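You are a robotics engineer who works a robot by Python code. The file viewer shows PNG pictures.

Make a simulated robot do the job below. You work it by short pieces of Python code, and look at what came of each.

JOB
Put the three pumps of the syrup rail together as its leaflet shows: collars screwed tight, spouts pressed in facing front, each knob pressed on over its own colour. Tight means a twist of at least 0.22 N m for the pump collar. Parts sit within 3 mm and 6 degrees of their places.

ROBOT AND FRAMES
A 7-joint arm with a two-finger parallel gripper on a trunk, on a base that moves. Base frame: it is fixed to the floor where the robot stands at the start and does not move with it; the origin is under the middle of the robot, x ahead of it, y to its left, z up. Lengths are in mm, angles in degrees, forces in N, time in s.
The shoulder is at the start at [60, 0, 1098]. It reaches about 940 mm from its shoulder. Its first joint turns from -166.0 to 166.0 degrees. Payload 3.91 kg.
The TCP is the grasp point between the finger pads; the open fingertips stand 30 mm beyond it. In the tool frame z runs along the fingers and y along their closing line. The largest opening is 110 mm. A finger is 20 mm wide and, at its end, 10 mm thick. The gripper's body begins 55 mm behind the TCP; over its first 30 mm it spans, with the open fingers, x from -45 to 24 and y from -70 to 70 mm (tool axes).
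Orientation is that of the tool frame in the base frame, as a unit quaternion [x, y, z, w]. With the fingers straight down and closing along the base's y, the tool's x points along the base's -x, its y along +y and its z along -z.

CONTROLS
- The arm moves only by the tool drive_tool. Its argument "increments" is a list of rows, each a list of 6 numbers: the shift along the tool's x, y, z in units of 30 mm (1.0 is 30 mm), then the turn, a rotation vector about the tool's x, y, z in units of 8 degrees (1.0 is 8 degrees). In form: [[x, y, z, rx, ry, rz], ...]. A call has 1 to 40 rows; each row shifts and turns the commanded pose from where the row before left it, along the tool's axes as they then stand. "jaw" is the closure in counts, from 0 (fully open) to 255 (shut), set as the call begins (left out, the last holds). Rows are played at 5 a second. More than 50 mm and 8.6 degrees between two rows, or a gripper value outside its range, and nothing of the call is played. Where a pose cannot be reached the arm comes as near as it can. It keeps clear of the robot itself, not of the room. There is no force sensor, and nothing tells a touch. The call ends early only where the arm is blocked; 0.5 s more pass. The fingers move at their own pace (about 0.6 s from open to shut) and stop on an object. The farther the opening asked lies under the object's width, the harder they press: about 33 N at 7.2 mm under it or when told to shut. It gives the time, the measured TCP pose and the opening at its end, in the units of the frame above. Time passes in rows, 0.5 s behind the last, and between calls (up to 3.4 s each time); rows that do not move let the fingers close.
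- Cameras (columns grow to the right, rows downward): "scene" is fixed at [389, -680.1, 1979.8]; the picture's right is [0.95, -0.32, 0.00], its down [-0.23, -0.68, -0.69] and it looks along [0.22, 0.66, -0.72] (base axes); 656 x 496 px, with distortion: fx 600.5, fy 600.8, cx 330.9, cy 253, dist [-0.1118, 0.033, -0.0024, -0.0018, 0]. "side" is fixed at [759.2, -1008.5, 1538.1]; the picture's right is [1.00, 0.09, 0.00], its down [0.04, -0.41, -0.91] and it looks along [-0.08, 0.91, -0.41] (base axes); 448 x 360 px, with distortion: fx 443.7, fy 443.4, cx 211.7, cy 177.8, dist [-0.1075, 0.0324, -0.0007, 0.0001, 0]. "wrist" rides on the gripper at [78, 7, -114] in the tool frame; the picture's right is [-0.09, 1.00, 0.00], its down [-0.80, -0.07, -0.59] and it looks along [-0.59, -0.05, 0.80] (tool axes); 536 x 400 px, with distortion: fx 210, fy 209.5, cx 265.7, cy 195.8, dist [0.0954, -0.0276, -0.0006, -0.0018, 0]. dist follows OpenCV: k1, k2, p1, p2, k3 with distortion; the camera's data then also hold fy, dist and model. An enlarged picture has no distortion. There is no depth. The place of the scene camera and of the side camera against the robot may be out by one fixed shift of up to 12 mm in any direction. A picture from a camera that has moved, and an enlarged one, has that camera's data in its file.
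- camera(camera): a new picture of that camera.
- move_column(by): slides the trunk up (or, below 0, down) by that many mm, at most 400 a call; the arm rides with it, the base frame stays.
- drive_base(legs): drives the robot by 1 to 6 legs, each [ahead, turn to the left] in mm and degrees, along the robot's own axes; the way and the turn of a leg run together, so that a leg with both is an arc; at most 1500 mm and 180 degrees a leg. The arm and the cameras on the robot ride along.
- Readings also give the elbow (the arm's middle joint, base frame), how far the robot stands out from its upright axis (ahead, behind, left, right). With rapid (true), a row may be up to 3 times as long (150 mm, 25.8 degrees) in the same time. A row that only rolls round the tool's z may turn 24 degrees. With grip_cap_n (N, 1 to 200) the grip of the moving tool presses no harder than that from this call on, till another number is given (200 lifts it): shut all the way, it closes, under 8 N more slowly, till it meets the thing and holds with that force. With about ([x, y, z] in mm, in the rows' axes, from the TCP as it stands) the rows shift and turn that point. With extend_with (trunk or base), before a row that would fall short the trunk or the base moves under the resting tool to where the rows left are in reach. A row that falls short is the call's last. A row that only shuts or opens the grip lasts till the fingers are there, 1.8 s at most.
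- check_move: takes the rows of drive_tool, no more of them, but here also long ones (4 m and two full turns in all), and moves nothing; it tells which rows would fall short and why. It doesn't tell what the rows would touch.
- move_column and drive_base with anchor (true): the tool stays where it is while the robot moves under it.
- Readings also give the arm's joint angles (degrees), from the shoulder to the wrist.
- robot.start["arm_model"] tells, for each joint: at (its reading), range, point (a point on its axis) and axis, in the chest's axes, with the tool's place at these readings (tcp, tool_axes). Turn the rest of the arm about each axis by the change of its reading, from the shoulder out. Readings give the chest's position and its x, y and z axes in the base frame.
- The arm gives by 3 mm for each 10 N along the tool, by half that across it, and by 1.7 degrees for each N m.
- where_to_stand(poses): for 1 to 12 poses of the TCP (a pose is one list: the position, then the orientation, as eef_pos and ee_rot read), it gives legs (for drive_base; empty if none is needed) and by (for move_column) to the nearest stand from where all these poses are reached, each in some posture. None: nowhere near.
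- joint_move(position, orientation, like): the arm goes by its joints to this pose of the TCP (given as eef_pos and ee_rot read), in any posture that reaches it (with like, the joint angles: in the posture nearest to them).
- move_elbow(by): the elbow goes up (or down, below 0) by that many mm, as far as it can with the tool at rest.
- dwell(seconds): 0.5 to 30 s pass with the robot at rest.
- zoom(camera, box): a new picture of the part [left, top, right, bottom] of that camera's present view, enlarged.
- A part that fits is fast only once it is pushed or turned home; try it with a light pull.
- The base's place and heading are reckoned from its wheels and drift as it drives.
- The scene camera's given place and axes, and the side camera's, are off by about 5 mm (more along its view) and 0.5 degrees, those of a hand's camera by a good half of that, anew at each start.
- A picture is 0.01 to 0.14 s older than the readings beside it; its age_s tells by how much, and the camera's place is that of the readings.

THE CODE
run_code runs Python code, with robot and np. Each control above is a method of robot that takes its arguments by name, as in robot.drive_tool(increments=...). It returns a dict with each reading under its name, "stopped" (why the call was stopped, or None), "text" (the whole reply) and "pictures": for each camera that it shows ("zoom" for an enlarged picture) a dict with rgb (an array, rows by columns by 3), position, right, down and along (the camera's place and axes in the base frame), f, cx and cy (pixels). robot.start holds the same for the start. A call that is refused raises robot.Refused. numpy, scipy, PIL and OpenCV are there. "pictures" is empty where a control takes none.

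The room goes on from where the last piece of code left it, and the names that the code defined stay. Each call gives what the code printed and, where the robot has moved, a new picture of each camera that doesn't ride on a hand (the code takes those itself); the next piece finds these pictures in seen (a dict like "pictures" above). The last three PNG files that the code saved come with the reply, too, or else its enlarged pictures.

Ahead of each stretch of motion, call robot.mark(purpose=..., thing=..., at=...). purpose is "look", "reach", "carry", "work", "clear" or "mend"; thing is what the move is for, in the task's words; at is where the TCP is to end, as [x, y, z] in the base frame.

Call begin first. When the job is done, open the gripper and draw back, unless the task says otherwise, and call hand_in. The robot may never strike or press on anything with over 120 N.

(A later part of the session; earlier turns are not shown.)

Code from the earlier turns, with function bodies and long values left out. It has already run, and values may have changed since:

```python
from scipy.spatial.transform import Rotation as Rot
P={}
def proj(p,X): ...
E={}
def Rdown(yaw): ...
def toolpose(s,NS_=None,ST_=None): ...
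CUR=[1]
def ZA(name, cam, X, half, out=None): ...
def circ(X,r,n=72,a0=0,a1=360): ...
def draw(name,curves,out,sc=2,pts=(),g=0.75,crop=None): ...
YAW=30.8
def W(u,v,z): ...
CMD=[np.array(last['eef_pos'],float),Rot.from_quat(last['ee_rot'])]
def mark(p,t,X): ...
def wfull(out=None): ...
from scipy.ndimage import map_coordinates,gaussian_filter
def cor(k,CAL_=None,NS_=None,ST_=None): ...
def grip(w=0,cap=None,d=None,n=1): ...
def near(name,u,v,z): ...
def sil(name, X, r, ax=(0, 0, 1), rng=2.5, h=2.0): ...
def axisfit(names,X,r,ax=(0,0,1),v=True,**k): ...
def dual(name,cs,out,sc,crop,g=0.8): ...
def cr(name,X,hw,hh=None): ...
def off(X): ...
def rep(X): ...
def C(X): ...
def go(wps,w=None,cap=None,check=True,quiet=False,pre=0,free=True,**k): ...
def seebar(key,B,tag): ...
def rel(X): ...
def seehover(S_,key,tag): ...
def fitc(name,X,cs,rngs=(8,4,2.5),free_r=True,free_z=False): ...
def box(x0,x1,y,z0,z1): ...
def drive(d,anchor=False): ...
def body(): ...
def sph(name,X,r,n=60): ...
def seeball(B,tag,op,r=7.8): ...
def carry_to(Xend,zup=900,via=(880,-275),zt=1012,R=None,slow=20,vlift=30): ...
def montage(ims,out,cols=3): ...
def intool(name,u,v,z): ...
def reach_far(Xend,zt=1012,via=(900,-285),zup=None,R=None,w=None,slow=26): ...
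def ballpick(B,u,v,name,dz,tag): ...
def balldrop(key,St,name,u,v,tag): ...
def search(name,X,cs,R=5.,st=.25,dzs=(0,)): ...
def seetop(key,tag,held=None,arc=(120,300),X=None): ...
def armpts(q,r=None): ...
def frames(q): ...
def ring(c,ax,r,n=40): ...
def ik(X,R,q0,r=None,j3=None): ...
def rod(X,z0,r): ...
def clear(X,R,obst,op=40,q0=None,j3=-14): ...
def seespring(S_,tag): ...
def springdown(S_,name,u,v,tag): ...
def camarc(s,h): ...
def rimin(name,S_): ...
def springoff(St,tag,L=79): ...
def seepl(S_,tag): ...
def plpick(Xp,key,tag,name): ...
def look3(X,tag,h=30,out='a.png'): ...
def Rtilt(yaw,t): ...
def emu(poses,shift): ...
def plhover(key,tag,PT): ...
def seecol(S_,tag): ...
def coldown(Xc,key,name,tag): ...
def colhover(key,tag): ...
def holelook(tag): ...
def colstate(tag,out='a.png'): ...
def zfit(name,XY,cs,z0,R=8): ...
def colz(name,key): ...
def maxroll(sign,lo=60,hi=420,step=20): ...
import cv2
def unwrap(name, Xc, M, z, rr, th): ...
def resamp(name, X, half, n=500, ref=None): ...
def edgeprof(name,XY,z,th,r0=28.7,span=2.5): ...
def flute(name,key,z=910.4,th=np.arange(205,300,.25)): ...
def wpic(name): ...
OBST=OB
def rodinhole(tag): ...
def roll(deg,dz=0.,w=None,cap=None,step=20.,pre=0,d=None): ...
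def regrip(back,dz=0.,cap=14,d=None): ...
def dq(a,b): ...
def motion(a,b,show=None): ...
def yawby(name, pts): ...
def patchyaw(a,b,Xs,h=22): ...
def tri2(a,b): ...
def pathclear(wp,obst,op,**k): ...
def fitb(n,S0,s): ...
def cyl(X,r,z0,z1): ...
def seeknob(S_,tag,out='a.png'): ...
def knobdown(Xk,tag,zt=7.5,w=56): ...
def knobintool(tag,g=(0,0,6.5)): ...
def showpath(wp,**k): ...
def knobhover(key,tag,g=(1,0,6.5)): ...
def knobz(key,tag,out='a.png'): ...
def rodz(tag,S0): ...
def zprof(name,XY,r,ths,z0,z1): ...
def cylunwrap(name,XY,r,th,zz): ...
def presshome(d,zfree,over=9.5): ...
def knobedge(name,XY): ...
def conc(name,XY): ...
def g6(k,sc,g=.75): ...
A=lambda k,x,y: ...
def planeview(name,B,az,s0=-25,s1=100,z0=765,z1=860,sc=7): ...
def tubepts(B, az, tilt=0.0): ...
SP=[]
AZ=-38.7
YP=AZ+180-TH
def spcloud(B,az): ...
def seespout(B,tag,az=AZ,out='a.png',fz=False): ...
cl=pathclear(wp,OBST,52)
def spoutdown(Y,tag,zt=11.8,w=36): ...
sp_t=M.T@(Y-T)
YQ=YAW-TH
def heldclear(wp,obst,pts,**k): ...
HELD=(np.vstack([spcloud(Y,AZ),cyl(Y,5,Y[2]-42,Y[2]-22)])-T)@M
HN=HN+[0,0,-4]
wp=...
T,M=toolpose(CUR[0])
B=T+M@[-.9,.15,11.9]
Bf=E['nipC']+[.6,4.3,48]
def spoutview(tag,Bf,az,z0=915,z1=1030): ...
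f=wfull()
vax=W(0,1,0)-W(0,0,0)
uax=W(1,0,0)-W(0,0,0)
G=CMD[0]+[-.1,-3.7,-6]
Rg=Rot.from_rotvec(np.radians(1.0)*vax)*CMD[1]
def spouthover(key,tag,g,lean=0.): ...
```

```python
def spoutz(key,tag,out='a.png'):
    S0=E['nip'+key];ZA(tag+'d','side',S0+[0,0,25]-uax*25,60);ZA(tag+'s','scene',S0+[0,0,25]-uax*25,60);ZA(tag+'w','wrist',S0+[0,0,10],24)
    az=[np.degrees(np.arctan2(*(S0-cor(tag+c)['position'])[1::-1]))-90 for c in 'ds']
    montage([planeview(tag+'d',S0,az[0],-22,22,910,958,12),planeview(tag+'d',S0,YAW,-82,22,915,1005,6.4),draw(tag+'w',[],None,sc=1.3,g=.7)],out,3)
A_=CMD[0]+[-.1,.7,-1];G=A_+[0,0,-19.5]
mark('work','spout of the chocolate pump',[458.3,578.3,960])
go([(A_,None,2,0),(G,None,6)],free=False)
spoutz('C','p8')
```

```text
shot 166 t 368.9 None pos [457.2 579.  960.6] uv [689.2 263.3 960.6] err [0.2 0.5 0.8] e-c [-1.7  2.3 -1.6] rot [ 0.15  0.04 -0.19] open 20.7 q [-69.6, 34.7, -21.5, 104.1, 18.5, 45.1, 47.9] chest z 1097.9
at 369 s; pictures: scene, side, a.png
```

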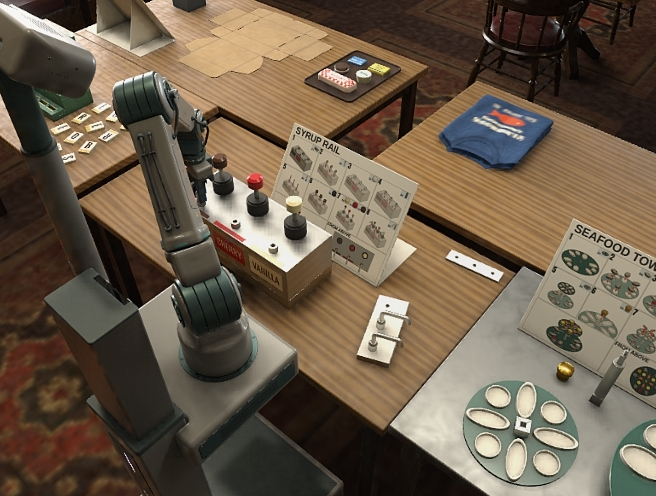

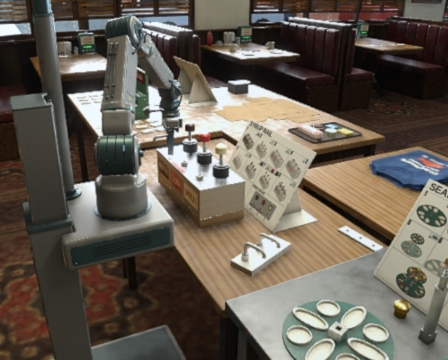

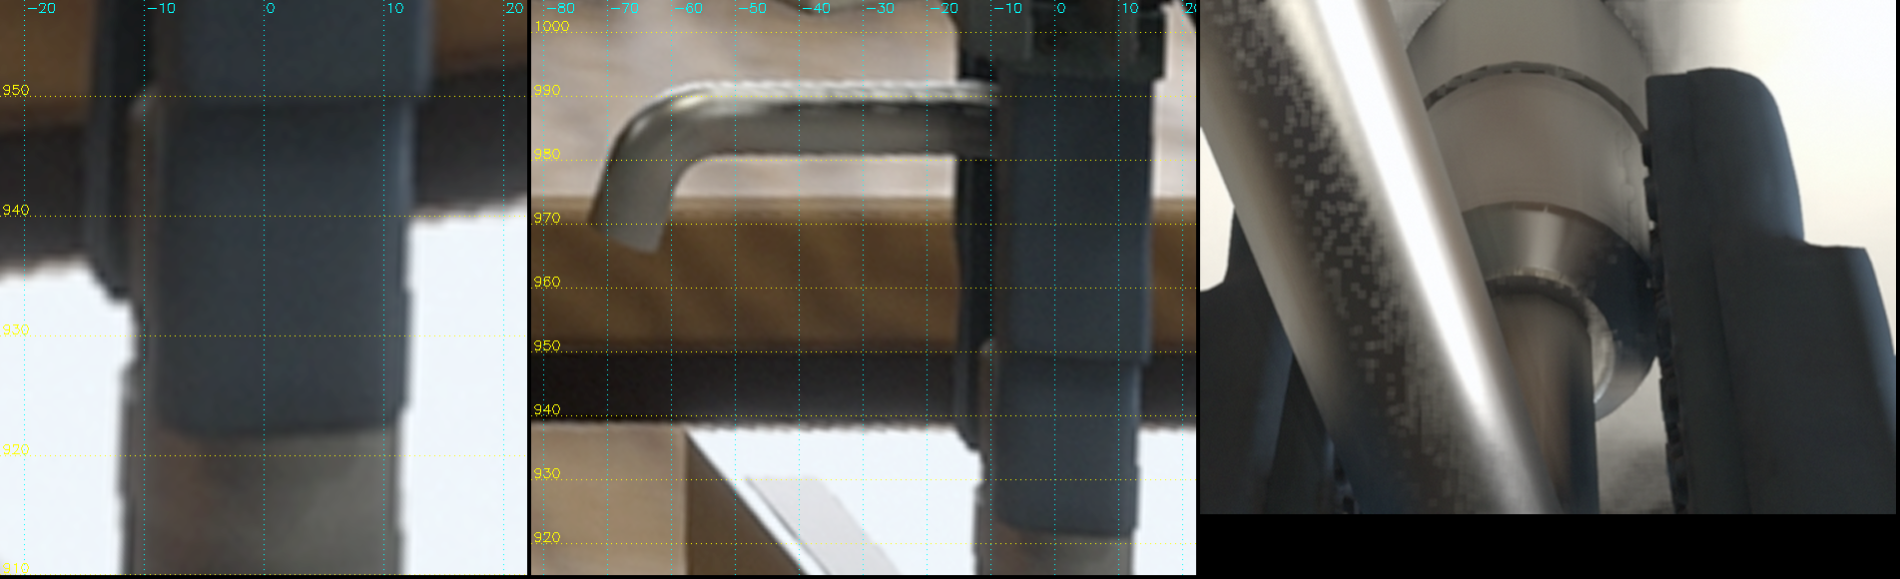

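```python
def armz(name,key):
    S0=E['nip'+key];zz=np.arange(975,1002,.05);o=[]
    pts=np.array([np.r_[S0[:2],0]-uax*s+[0,0,z] for z in zz for s in np.arange(25,50,1.)]);u=proj(cor(name),pts).reshape(len(zz),-1,2).astype(np.float32)
    pr=cv2.remap(P[name]['rgb'].astype(np.float32),u[...,0],u[...,1],cv2.INTER_CUBIC).mean(1);g=np.abs(np.diff(gaussian_filter(pr,(4,0)),axis=0)).sum(1)
    m=(zz[:-1]<985);return round(float(zz[:-1][m][np.argmax(g[m])]),2)
print(armz('p8d','C'))
go([(CMD[0]+[0,0,-8],None,4)],free=False)
spoutz('C','p9');print(armz('p9d','C'))
```

```text
980.65
shot 167 t 369.6 None pos [457.2 579.  960.6] uv [689.2 263.3 960.6] err [0.2 0.4 8.8] e-c [-1.8  2.4 -1.6] rot [ 0.24  0.06 -0.19] open 20.7 q [-69.5, 34.9, -21.4, 103.9, 18.5, 45.1, 47.8] chest z 1097.5
980.65
at 370 s; pictures: scene, side, a.png
```

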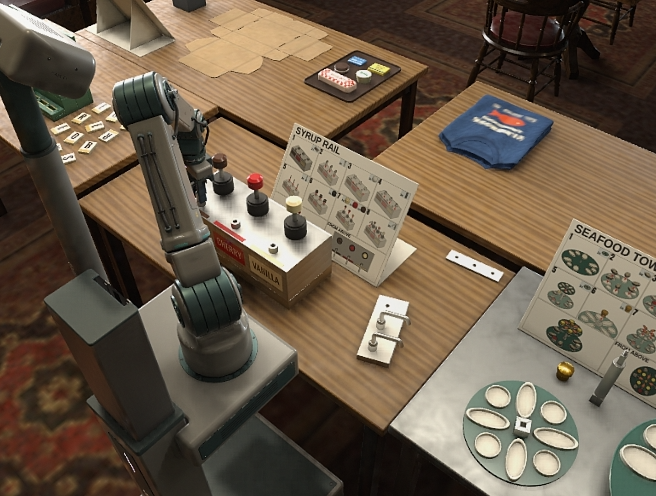

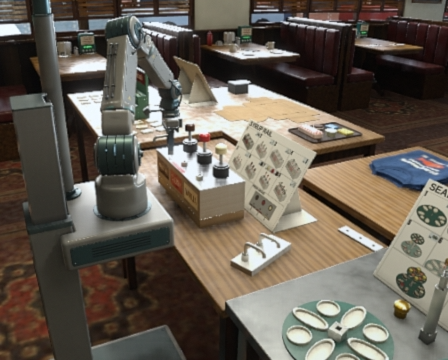

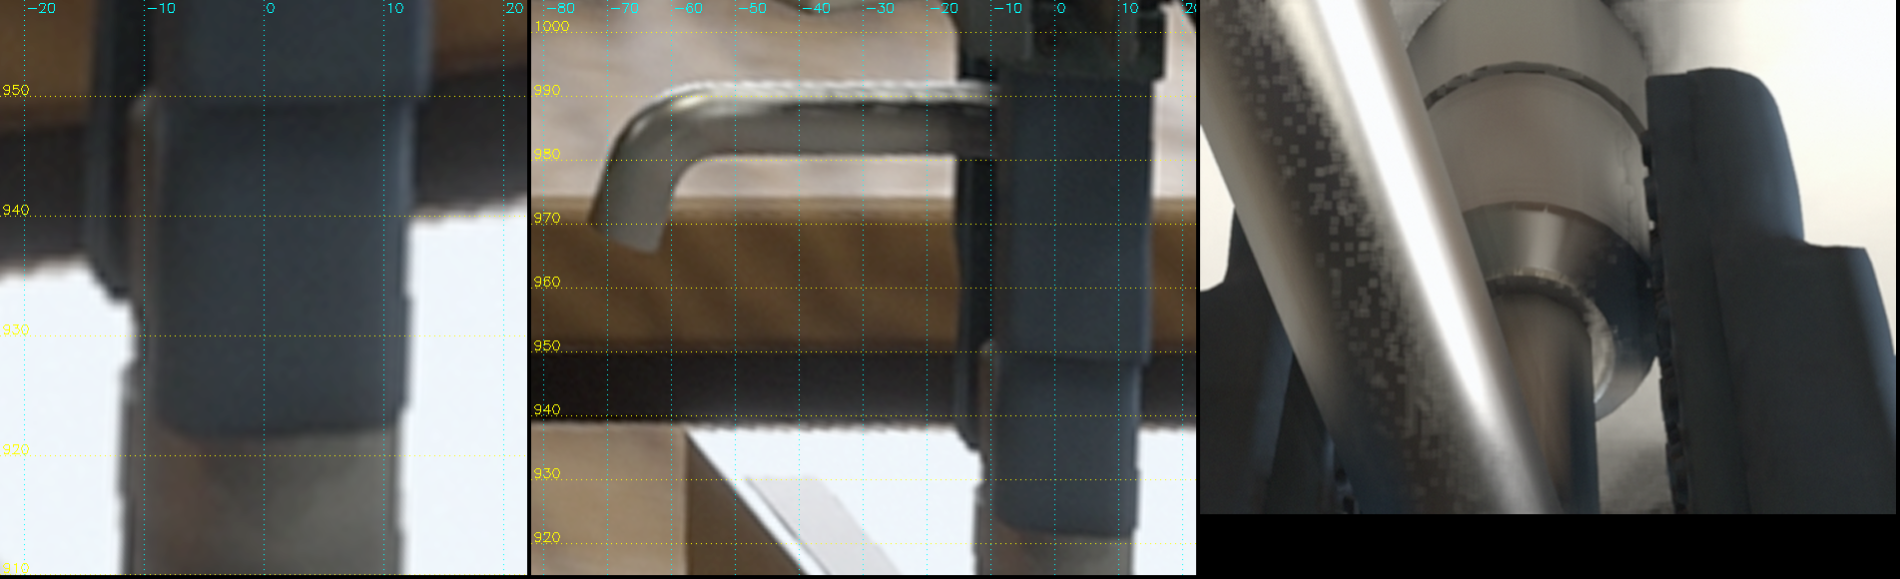

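```python
go([(CMD[0]+[0,0,12.5],None,6)],free=False)
spoutz('C','p10');print(armz('p10d','C'))
```

```text
shot 168 t 370.4 None pos [457.2 579.  960.6] uv [689.1 263.3 960.6] err [ 0.2  0.4 -3.7] e-c [-1.7  2.4 -1.6] rot [ 0.22  0.06 -0.19] open 20.7 q [-69.6, 34.5, -21.4, 104.3, 18.3, 45.0, 48.0] chest z 1096.9
980.7
at 370 s; pictures: scene, side, a.png
```

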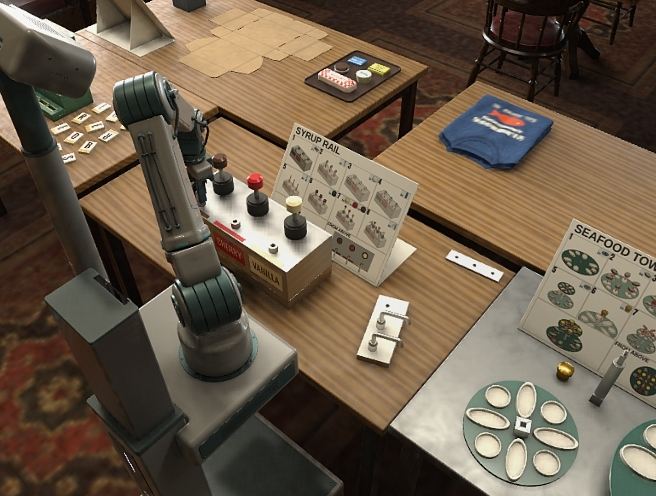

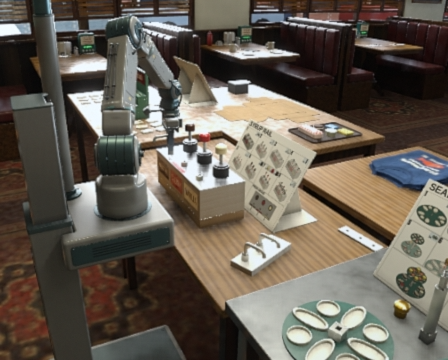

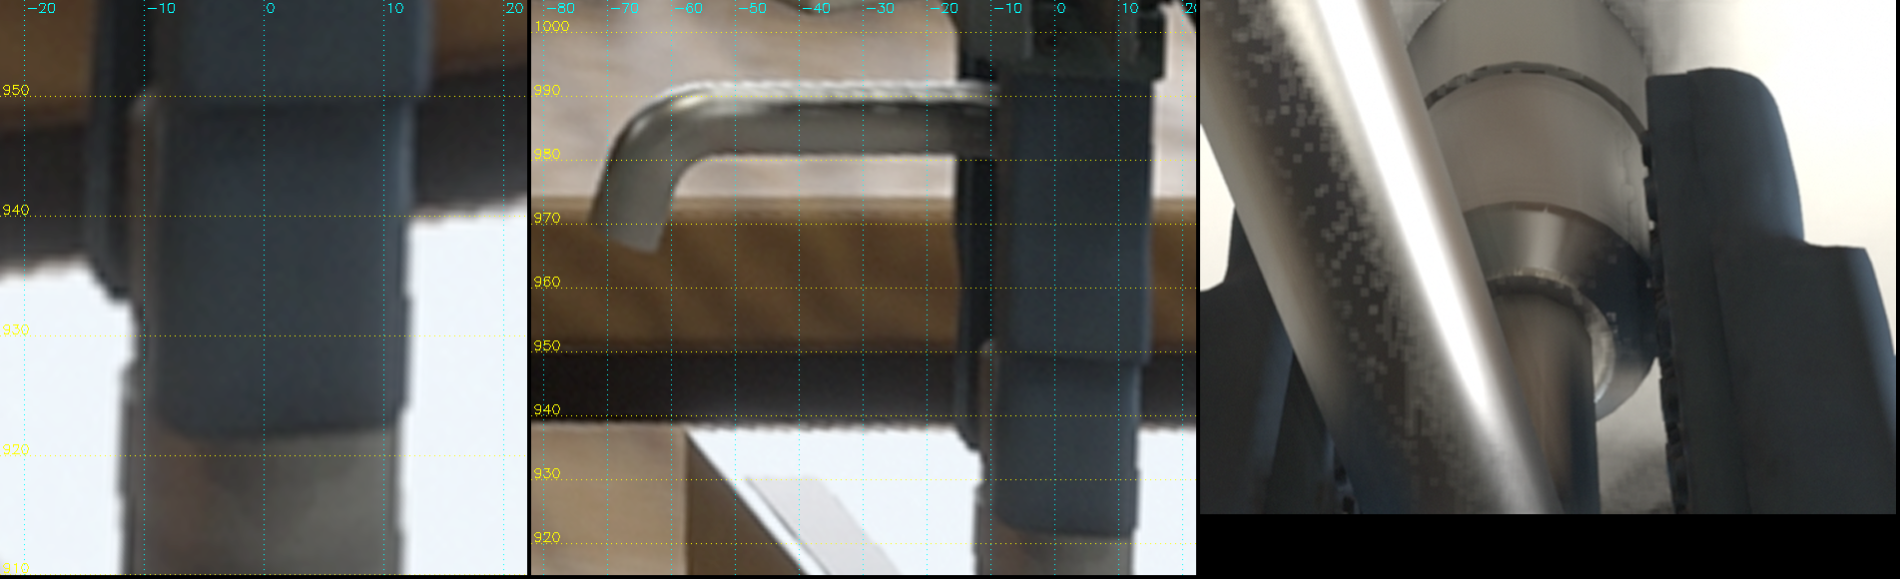

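```python
SP[1]=SP[1]+[-.6,.5,0]
OBST['SP']=np.vstack([spcloud(B,AZ) for B in SP[:2]])
OBST['SPP']=spcloud(E['nipC']+[0,0,22.5],YAW+180)
H=C(SP[1]+[0,0,52])
wp=[(CMD[0]+[0,0,84],Rdown(YQ+2),26,16),(C(W(685,-70,1030)),Rdown(YAW+48),42,80),(H+[0,0,85],Rdown(YP-10),40,45),(H+[0,0,30],Rdown(YP+.4),30,10),(H,None,20)]
cl=pathclear(wp,OBST,42);o=showpath(wp);assert cl>8
mark('reach','spout for the cherry pump',H)
go(wp,w=42,pre=2)
Y=seespout(SP[1],'q1')
spoutz('C','p11','b.png');print(armz('p11d','C'))
```

```text
22 {'LF': ('fing', 129, array([ 760., -298.,  856.])), 'RAIL': ('fing', 41, array([689., 263., 979.])), 'RODS': ('box', 40, array([689., 263., 979.])), 'STEEL': ('fing', 170, array([ 760., -298.,  856.])), 'SP': ('fing', 15, array([ 760., -298.,  868.])), 'COL': ('fing', 45, array([689., 263., 979.])), 'KN': ('box', 23, array([689., 263., 979.])), 'NIP': ('fing', 24, array([689., 263., 979.])), 'SPP': ('fing', 8, array([689., 263., 979.]))} [   5.   39.  -21.  125.   36.   23. -158.] every row is in reach
[[689, 263, 979], [689, 263, 1005], [689, 263, 1030], [689, 249, 1048], [688, 212, 1046], [687, 170, 1043], [687, 129, 1041], [686, 87, 1039], [686, 46, 1037], [685, 4, 1034], [687, -37, 1030], [692, -77, 1023], [700, -114, 1012], [711, -149, 999], [722, -185, 985], [734, -220, 971], [746, -255, 958], [757, -287, 942], [760, -298, 915], [760, -298, 888], [760, -298, 868], [760, -298, 856]]
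Traceback (most recent call last):
  File "code194", line 6, in <module>
    cl=pathclear(wp,OBST,42);o=showpath(wp);assert cl>8
                                                   ^^^^
AssertionError
at 370 s; pictures: scene, side
```

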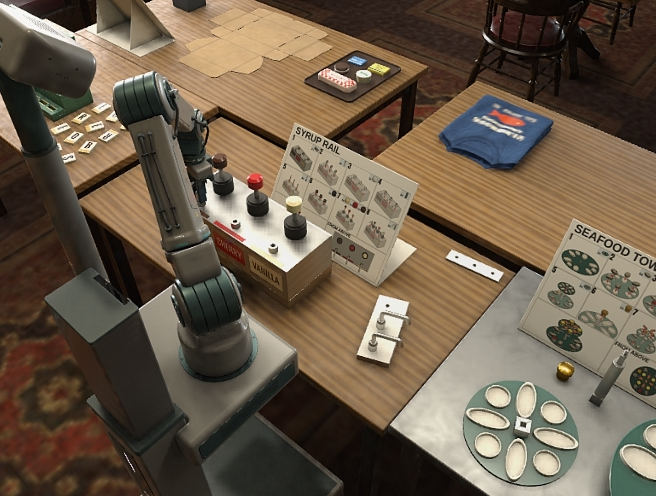

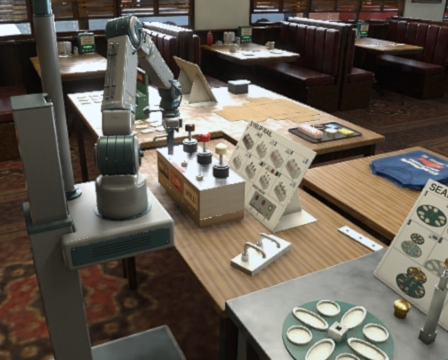

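```python
mark('reach','spout for the cherry pump',H)
go(wp,w=42,pre=2)
Y=seespout(SP[1],'q1')
spoutz('C','p11','b.png');print(armz('p11d','C'))
```

```text
shot 169 t 376.1 None pos [804.5 133.2 852.9] uv [ 759.2 -297.5  852.9] err [-1.2 -0.4 -2.7] e-c [-0.6 -0.3  0.2] rot [-0.12  0.14 -0.64] open 41.6 q [11.2, 37.6, -13.3, 124.9, 23.8, 20.1, -145.2] chest z 1097.6
spout [805.693 132.191 801.   ] [ 0.114 -1.849  0.   ] (75, 0.22) in tool [ 1.72   1.562 51.91 ]
Traceback (most recent call last):
  File "code195", line 4, in <module>
    spoutz('C','p11','b.png');print(armz('p11d','C'))
    ~~~~~~^^^^^^^^^^^^^^^^^^^
  File "code191", line 2, in spoutz
    S0=E['nip'+key];ZA(tag+'d','side',S0+[0,0,25]-uax*25,60);ZA(tag+'s','scene',S0+[0,0,25]-uax*25,60);ZA(tag+'w','wrist',S0+[0,0,10],24)
                                                                                                       ~~^^^^^^^^^^^^^^^^^^^^^^^^^^^^^^^^
  File "code16", line 13, in ZA
    Z(name,cam,np.round(b),out);VW[name]=(cam,CUR[0]);return P[name]
    ~^^^^^^^^^^^^^^^^^^^^^^^^^^
  File "code5", line 8, in Z
    r=robot.zoom(camera=cam,box=[int(b) for b in box]); p=r['pictures']['zoom']; P[name]=p
Refused: 448 is not a number from 0 to 400
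at 376 s; pictures: scene, side, a.png
```

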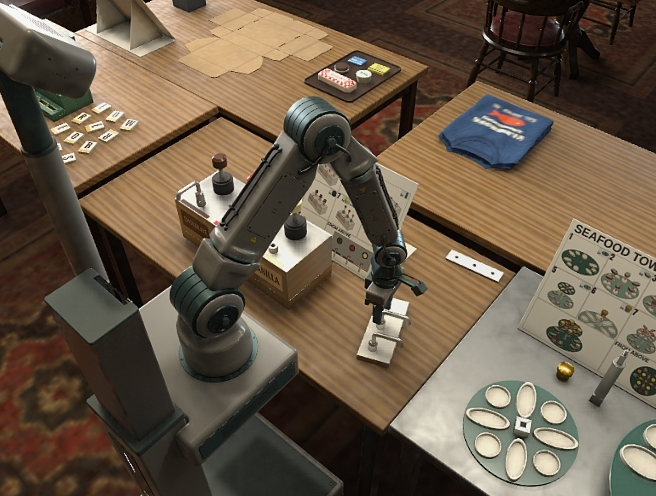

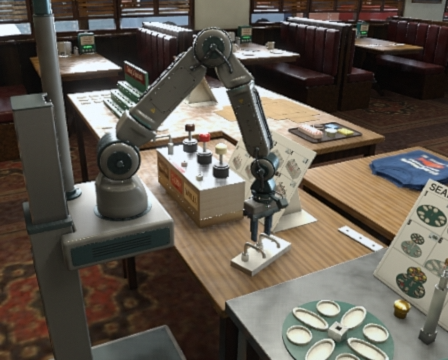

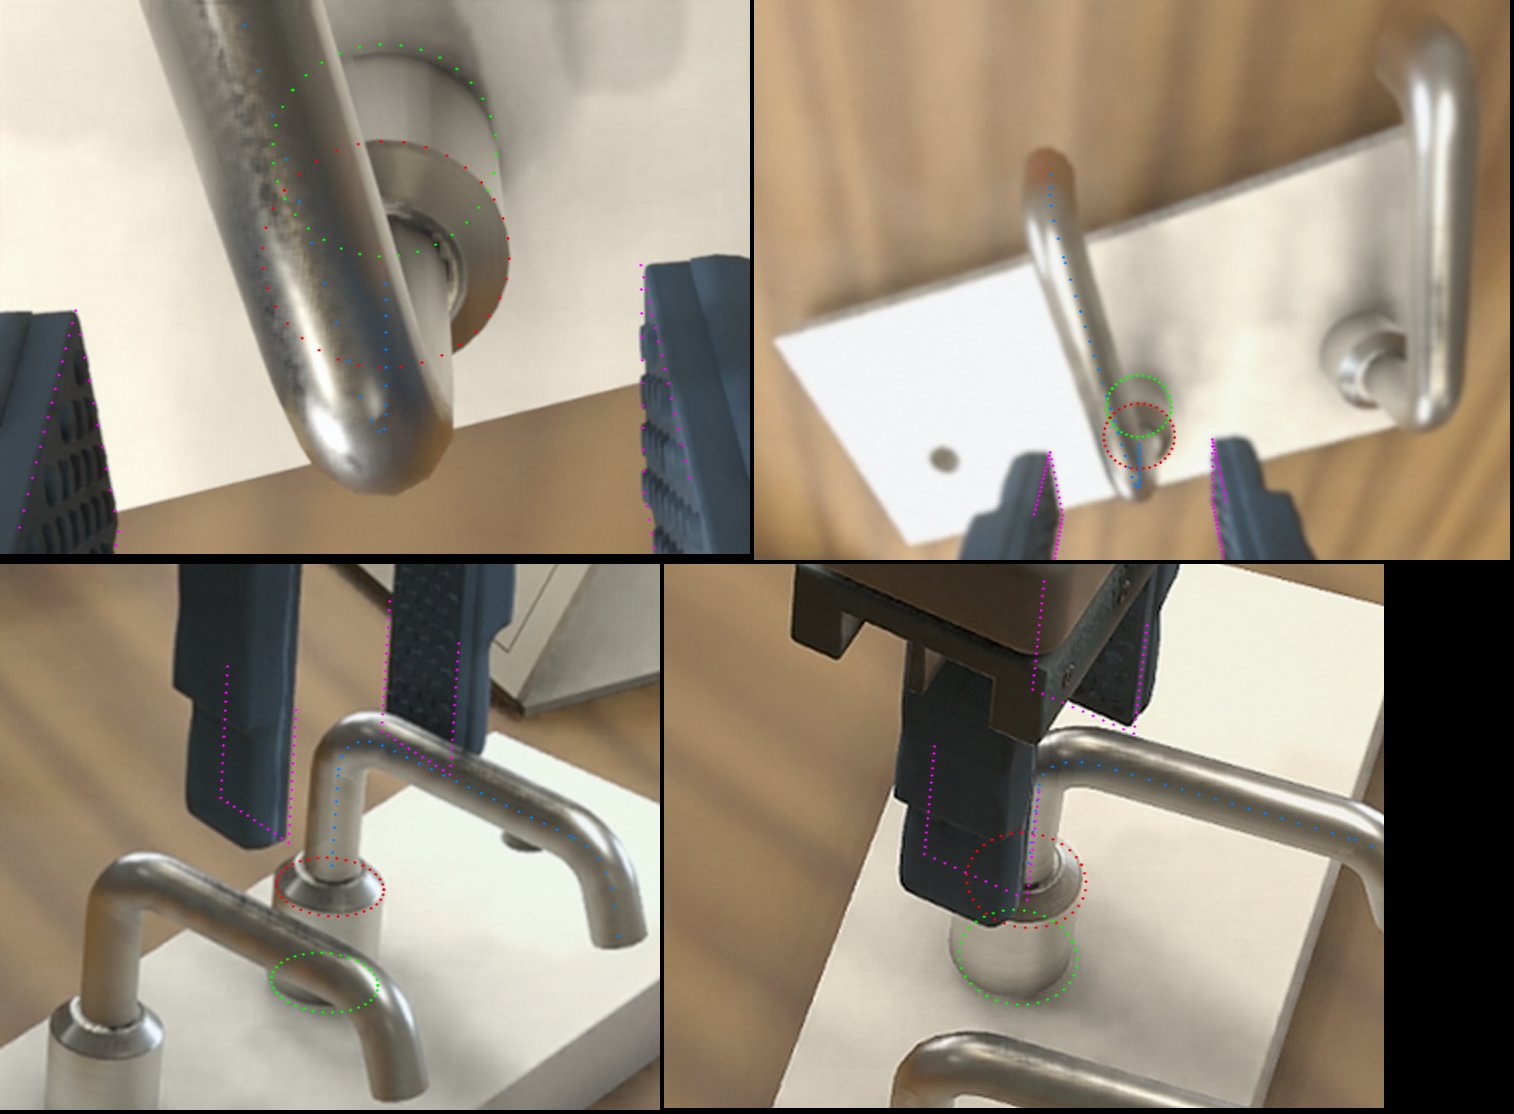

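```python
montage([planeview('p11'+c,E['nipC'],YAW,-85,25,905,1005,8) for c in 'ds'],'b.png',2);print(armz('p11d','C'))
mark('reach','spout for the cherry pump',C(SP[1]+[0,0,12]))
st=spoutdown(Y,'q2');print(st)
assert abs(st[0])<2 and abs(st[1])<1.5 and 9.5<st[2]<14
op=grip(0,cap=200,n=1);assert 17<op<23
T,M=toolpose(CUR[0]);Y=seespout(T+M@[st[0],0,st[2]],'q3');sp_t=M.T@(Y-T)
```

```text
980.65
shot 170 t 377.4 None pos [803.4 130.7 813.1] uv [ 757.  -299.   813.1] err [-2.3 -1.  -2.4] e-c [-0.2  0.1 -1.6] rot [-0.07  0.2  -0.17] open 35.8 q [15.0, 43.3, -9.0, 123.9, 24.7, 14.6, -146.9] chest z 1097.6
spout [805.061 131.84  801.   ] [-0.632 -0.35   0.   ] (71, 0.17) in tool [ 0.481 -0.02  12.097]
[ 0.481 -0.02  12.097]
shot 171 t 377.9 None pos [803.3 130.7 812.6] uv [ 756.9 -299.   812.6] err [-2.4 -1.  -2.9] e-c [-0.1  0.1 -1.7] rot [-0.08  0.2  -0.17] open 20.8 q [15.1, 43.3, -8.9, 124.0, 24.7, 14.5, -146.9] chest z 1097.6
spout [804.521 131.384 800.548] [-0.418 -0.433  0.   ] (65, 0.43) in tool [ 0.524  0.6   12.1  ]
at 378 s; pictures: scene, side, b.png, a.png
```

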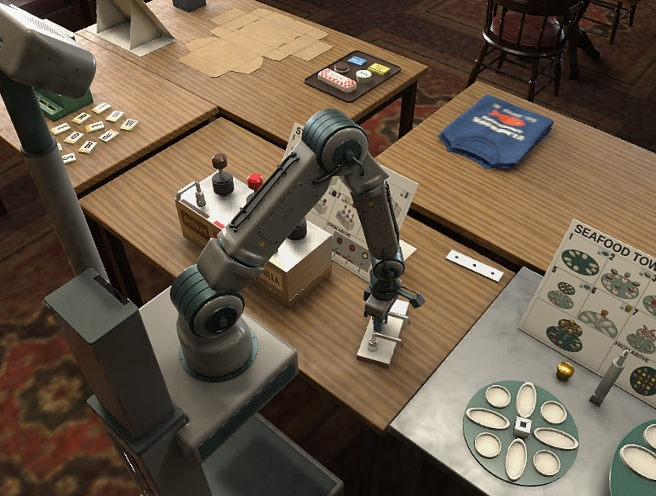

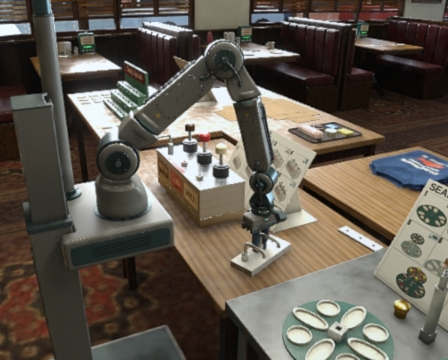

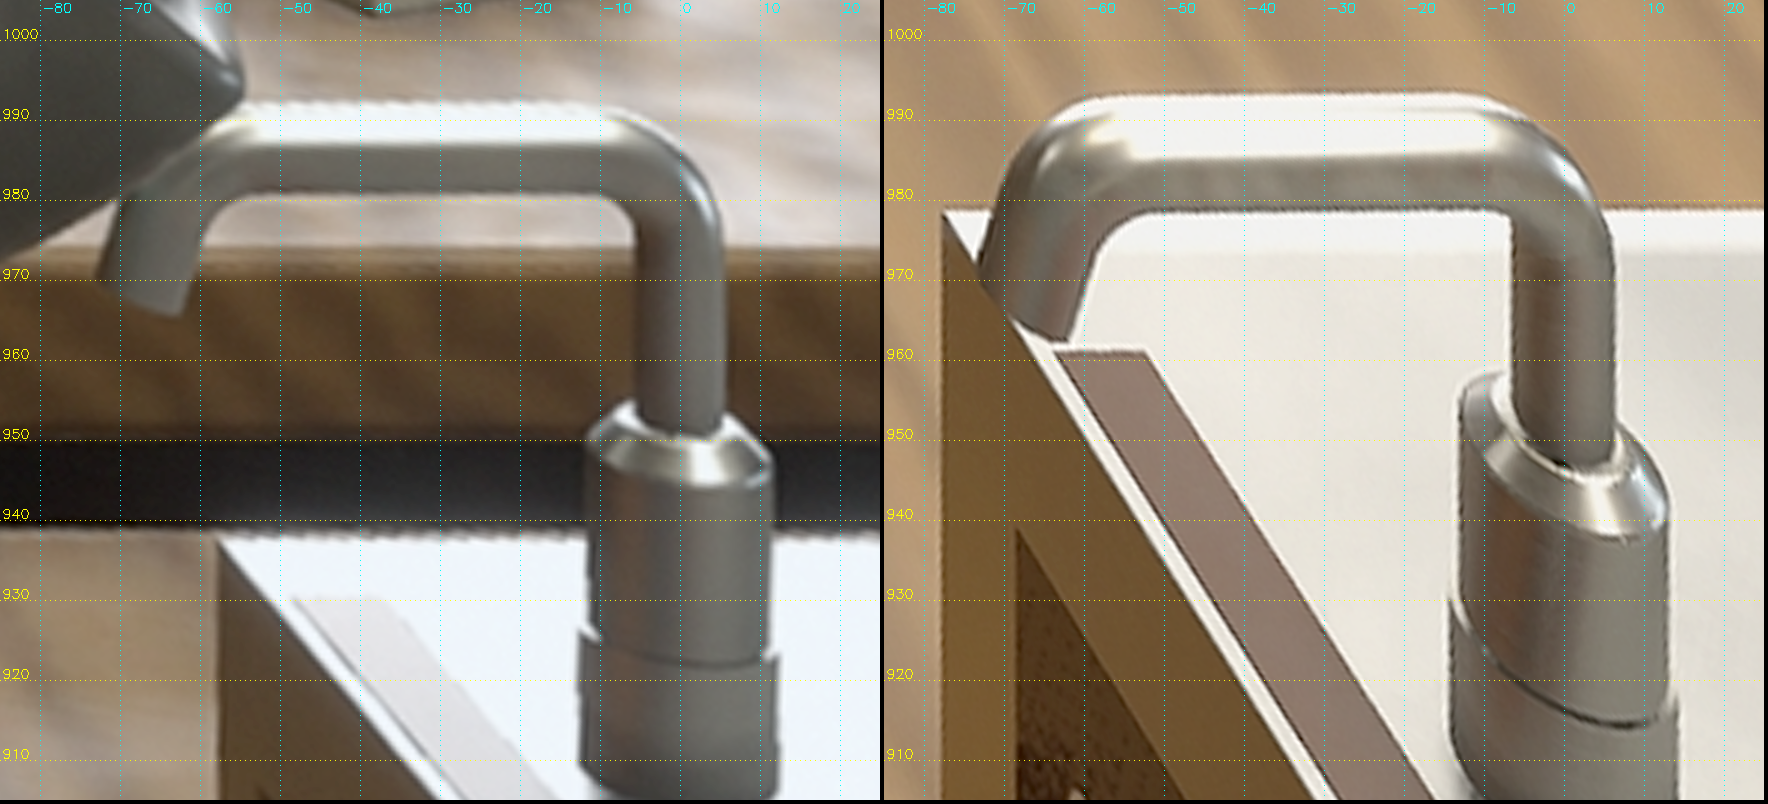

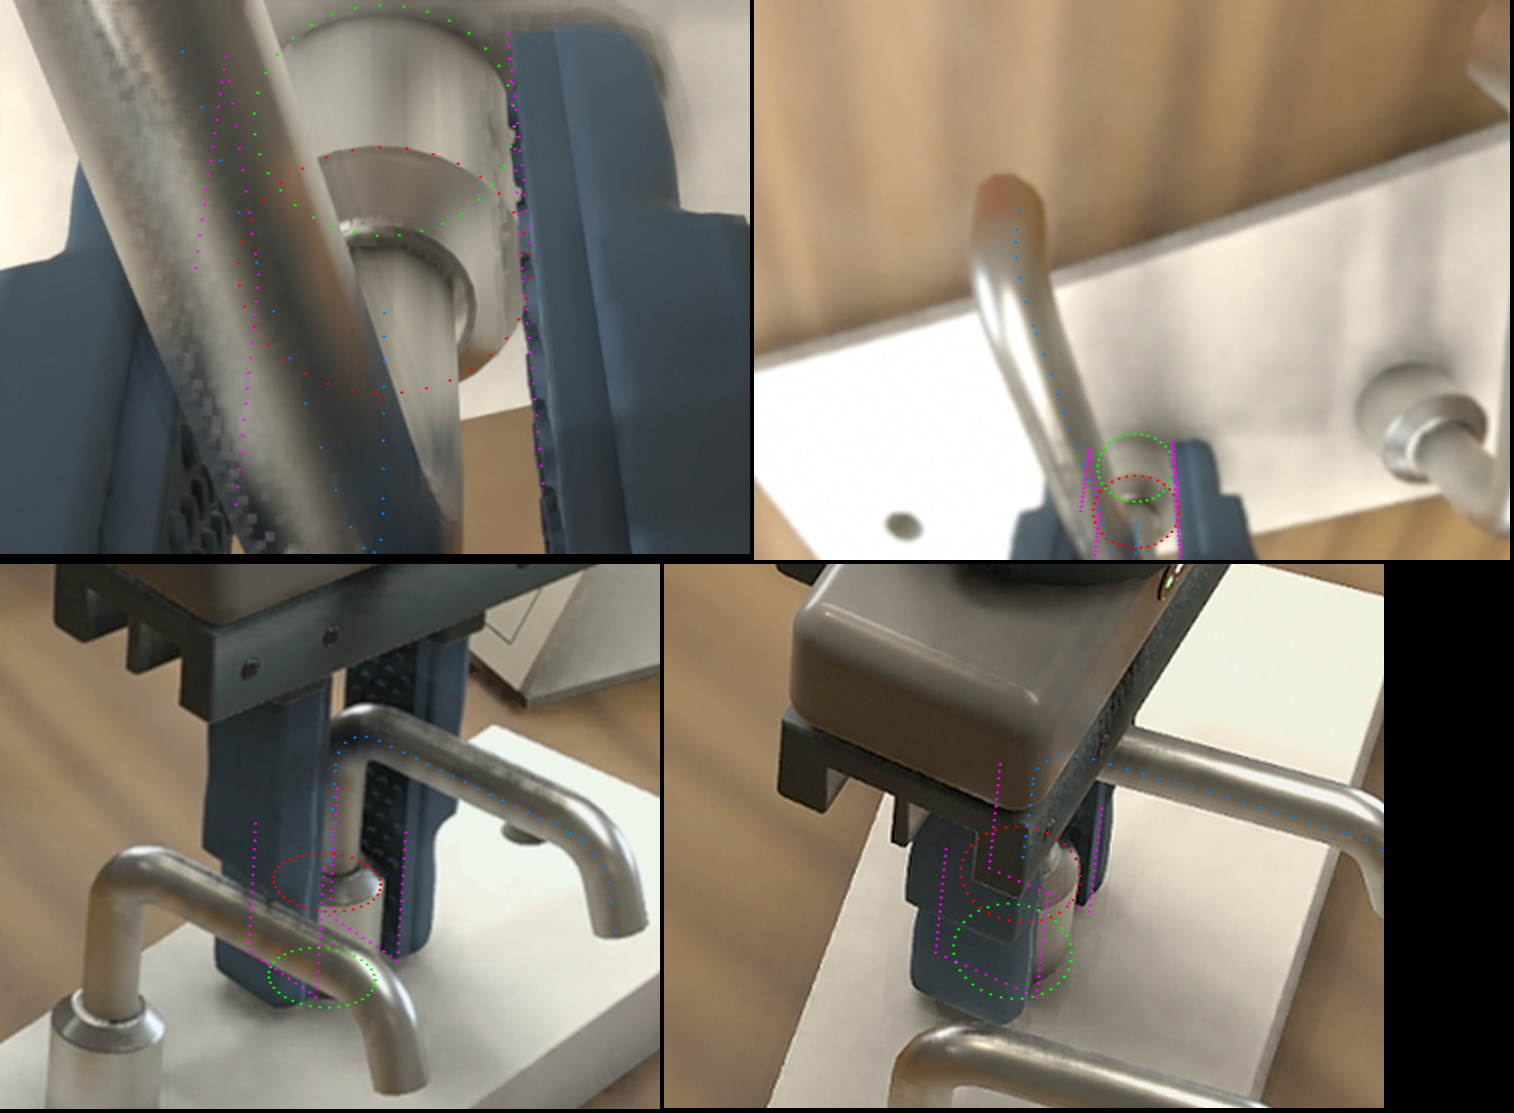

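```python
RQ=Rot.from_rotvec(np.radians(1.0)*vax)*Rdown(YQ-.3)
sp_t=np.array([sp_t[0],.15,sp_t[2]])
HN=np.r_[E['nipR'][:2]+[-.8,-1.2]+uax[:2]*(sp_t[0]+.9),983.5]
OBST['SP']=spcloud(SP[0],AZ);HELD=(np.vstack([spcloud(Y,AZ),cyl(Y,5,Y[2]-37.5,Y[2]-22)])-T)@M
wp=[(CMD[0]+[0,0,20],None,9,2),(CMD[0]+[0,0,66],None,22,16),(C(W(722,-200,985)),Rdown(YAW+62),42,70),(C(W(684,-20,1016)),Rdown(YAW+18),42,60),(HN+[0,0,26],RQ,36,16),(HN,None,14)]
a_=pathclear(wp,OBST,22);b_=heldclear(wp,OBST,HELD);o=showpath(wp);assert a_>18 and b_>6
mark('carry','spout for the cherry pump',HN)
go(wp)
tip,N=spouthover('R','q5',sp_t,1.3)
```

```text
22 {'LF': ('fing', 127, array([ 759., -299.,  824.])), 'RAIL': ('fing', 45, array([692., 129., 984.])), 'RODS': ('box', 40, array([692., 129., 984.])), 'STEEL': ('cam', 144, array([ 759., -299.,  824.])), 'SP': ('fing', 30, array([ 759., -299.,  824.])), 'COL': ('fing', 41, array([692., 129., 984.])), 'KN': ('box', 23, array([692., 129., 984.])), 'NIP': ('fing', 27, array([692., 129., 984.])), 'SPP': ('body', 89, array([692., 129., 984.]))} [-49.  20.  -9. 123.   6.  39.  46.] every row is in reach
held {'LF': (144, [759.0, -299.0, 824.0]), 'RAIL': (26, [692.0, 129.0, 984.0]), 'RODS': (65, [692.0, 129.0, 995.0]), 'STEEL': (118, [759.0, -299.0, 824.0]), 'SP': (47, [759.0, -299.0, 833.0]), 'COL': (43, [692.0, 129.0, 984.0]), 'KN': (52, [692.0, 125.0, 1007.0]), 'NIP': (10, [692.0, 129.0, 984.0]), 'SPP': (114, [692.0, 129.0, 984.0])}
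[[759, -299, 824], [759, -299, 833], [759, -299, 846], [759, -299, 868], [757, -294, 886], [751, -278, 904], [744, -258, 925], [736, -238, 946], [729, -216, 964], [721, -192, 979], [714, -163, 991], [707, -131, 998], [700, -99, 1003], [693, -67, 1009], [688, -34, 1012], [686, -1, 1014], [686, 35, 1014], [689, 70, 1012], [691, 104, 1011], [692, 125, 1007], [692, 129, 995], [692, 129, 984]]
shot 172 t 382.9 None pos [528.6 466.9 981.1] uv [693.1 130.4 981.1] err [ 0.4  1.3 -2.4] e-c [-2.1  0.1  0.6] rot [-0.02 -0.12 -0.09] open 20.8 q [-74.3, 24.7, -38.6, 122.3, 24.1, 41.4, 29.3] chest z 1097.6
nipple [528.444 463.236 925.804] (135, 0.4) in tool [ 0.618 -3.356 55.342] tip - nipple (world) [-0.282  3.667  5.913] (tool) [-0.94   3.506 -5.943]
view normals [ 8.8 -7. ]
at 383 s; pictures: scene, side, a.png
```

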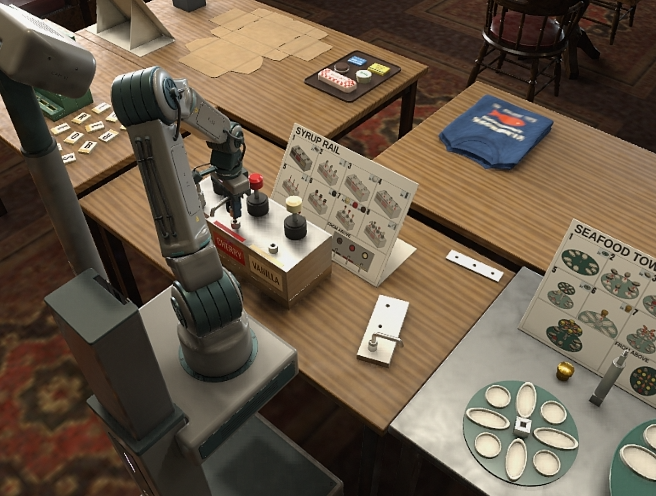

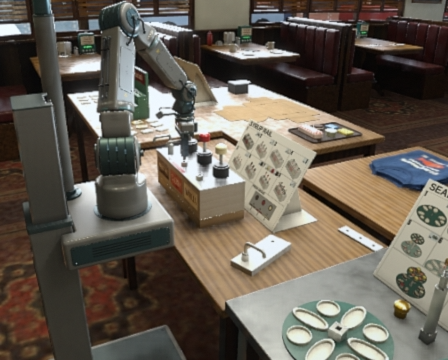

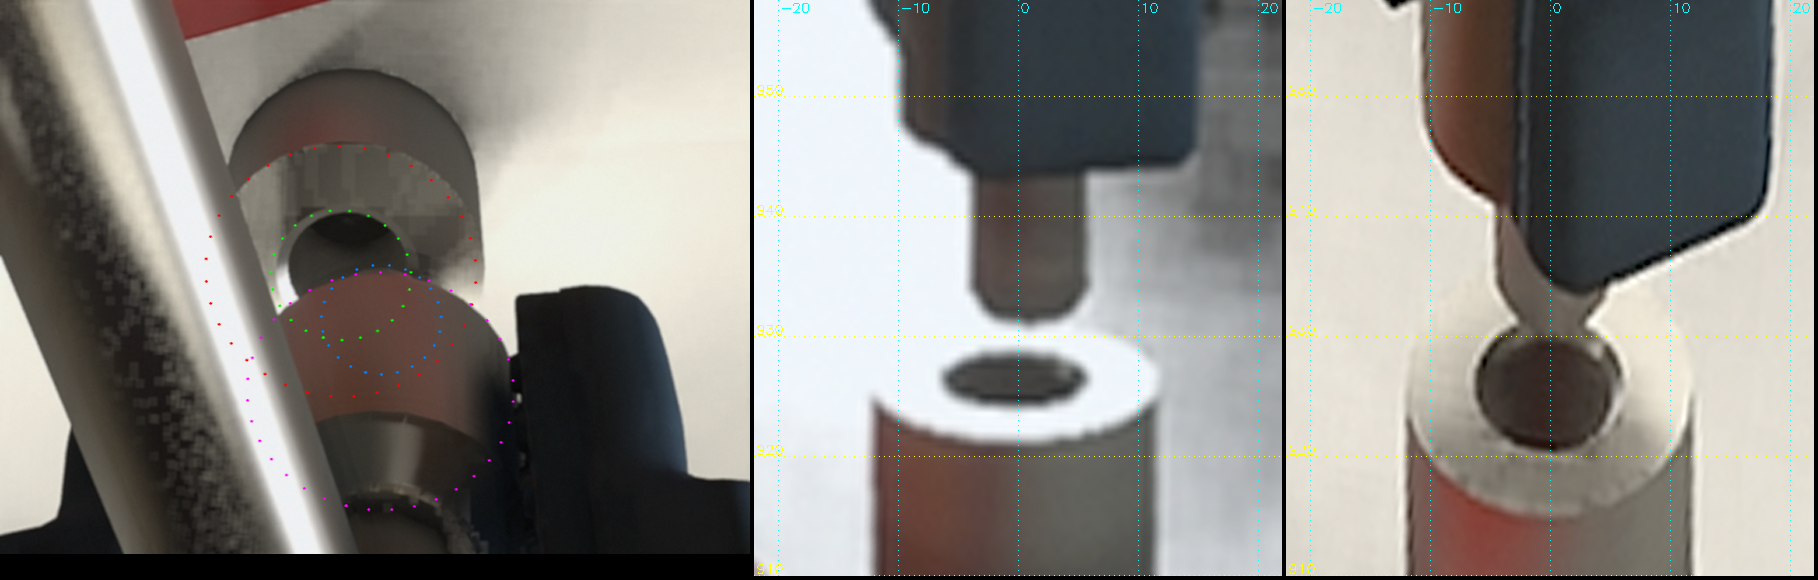

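```python
def spoutin(d,zfree):
    A=CMD[0]+[d[0],d[1],-1.5];G=np.r_[A[:2],zfree]
    go([(A,None,2,0),(A+[0,0,-7],None,4,0),(G+[0,0,-9],None,6,0),(G+[0,0,-9.2],None,.25,0),(G+[0,0,2.6],None,7)],free=False)
mark('work','spout of the cherry pump',[528.2,463.5,960.4])
spoutin([-.5,-2.1],962.6)
spoutz('R','q6');print(armz('q6d','R'))
```

```text
shot 173 t 385.3 None pos [527.9 464.1 964.2] uv [691.1 128.4 964.2] err [ 0.2  0.6 -1. ] e-c [-0.3  0.2  0.6] rot [-0.02  0.23 -0.5 ] open 20.8 q [-72.3, 26.2, -36.5, 123.4, 26.2, 39.0, 27.7] chest z 1097.5
984.05
at 385 s; pictures: scene, side, a.png
```

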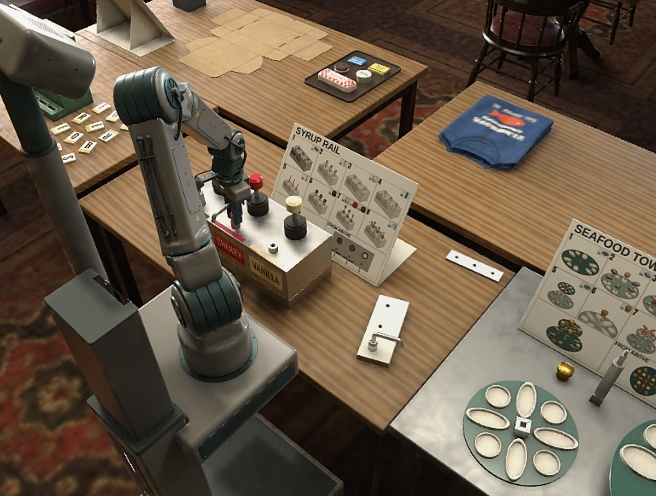

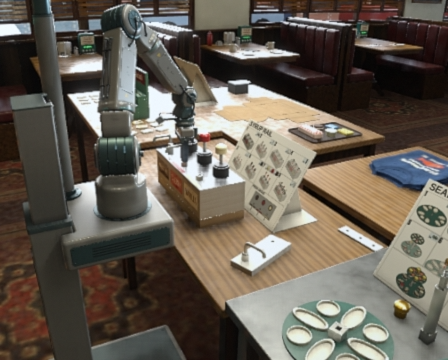

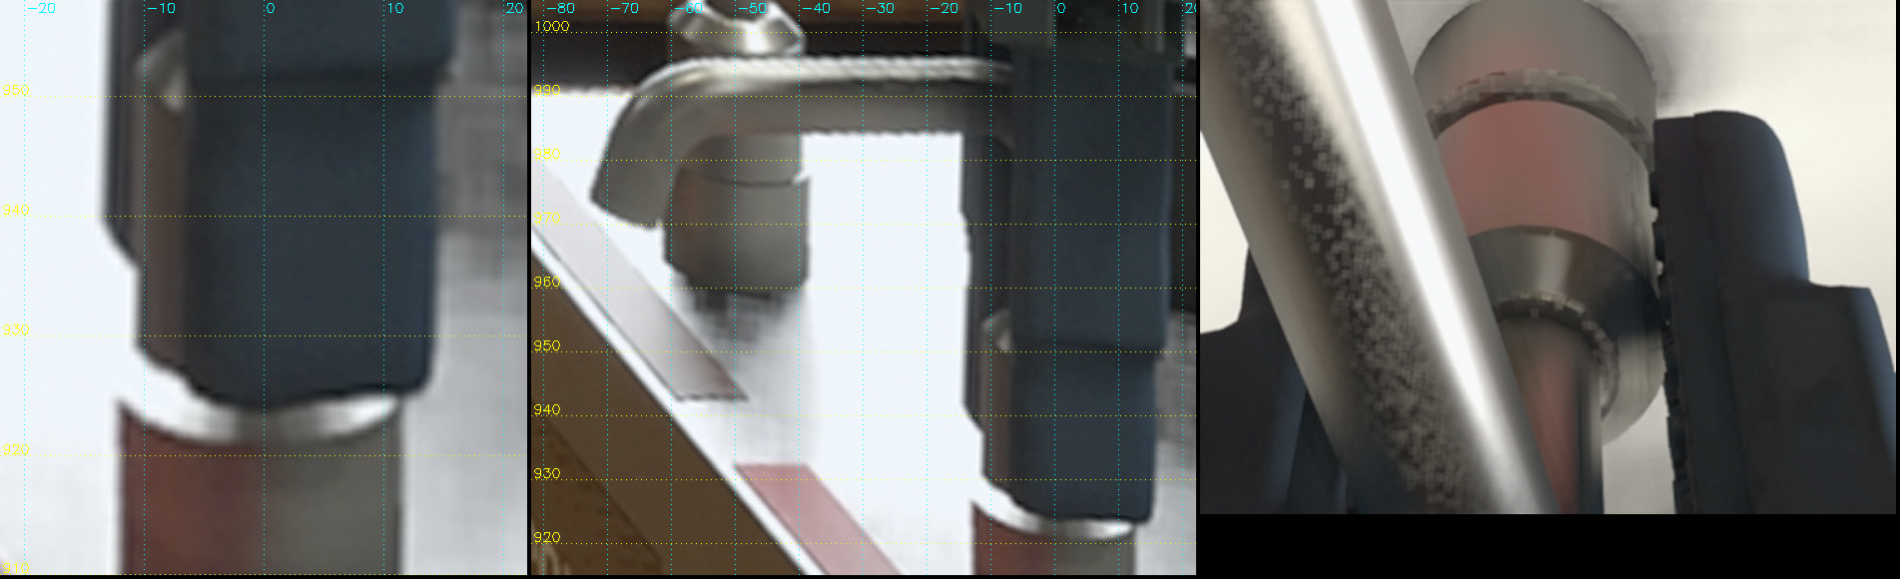

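```python
mark('mend','spout of the cherry pump',[528,463.8,960.6])
G=CMD[0].copy();G[2]=960.3
go([(G,None,3)],free=False)
spoutz('R','q7');print(armz('q7d','R'))
```

```text
shot 174 t 385.9 None pos [528.2 464.3 960.1] uv [691.4 128.4 960.1] err [ 0.4  0.8 -0.2] e-c [-1.8  0.6 -1.7] rot [-0.03  0.22 -0.59] open 20.8 q [-72.0, 26.7, -36.1, 123.5, 26.6, 38.4, 27.4] chest z 1097.7
980.9
at 386 s; pictures: scene, side, a.png
```

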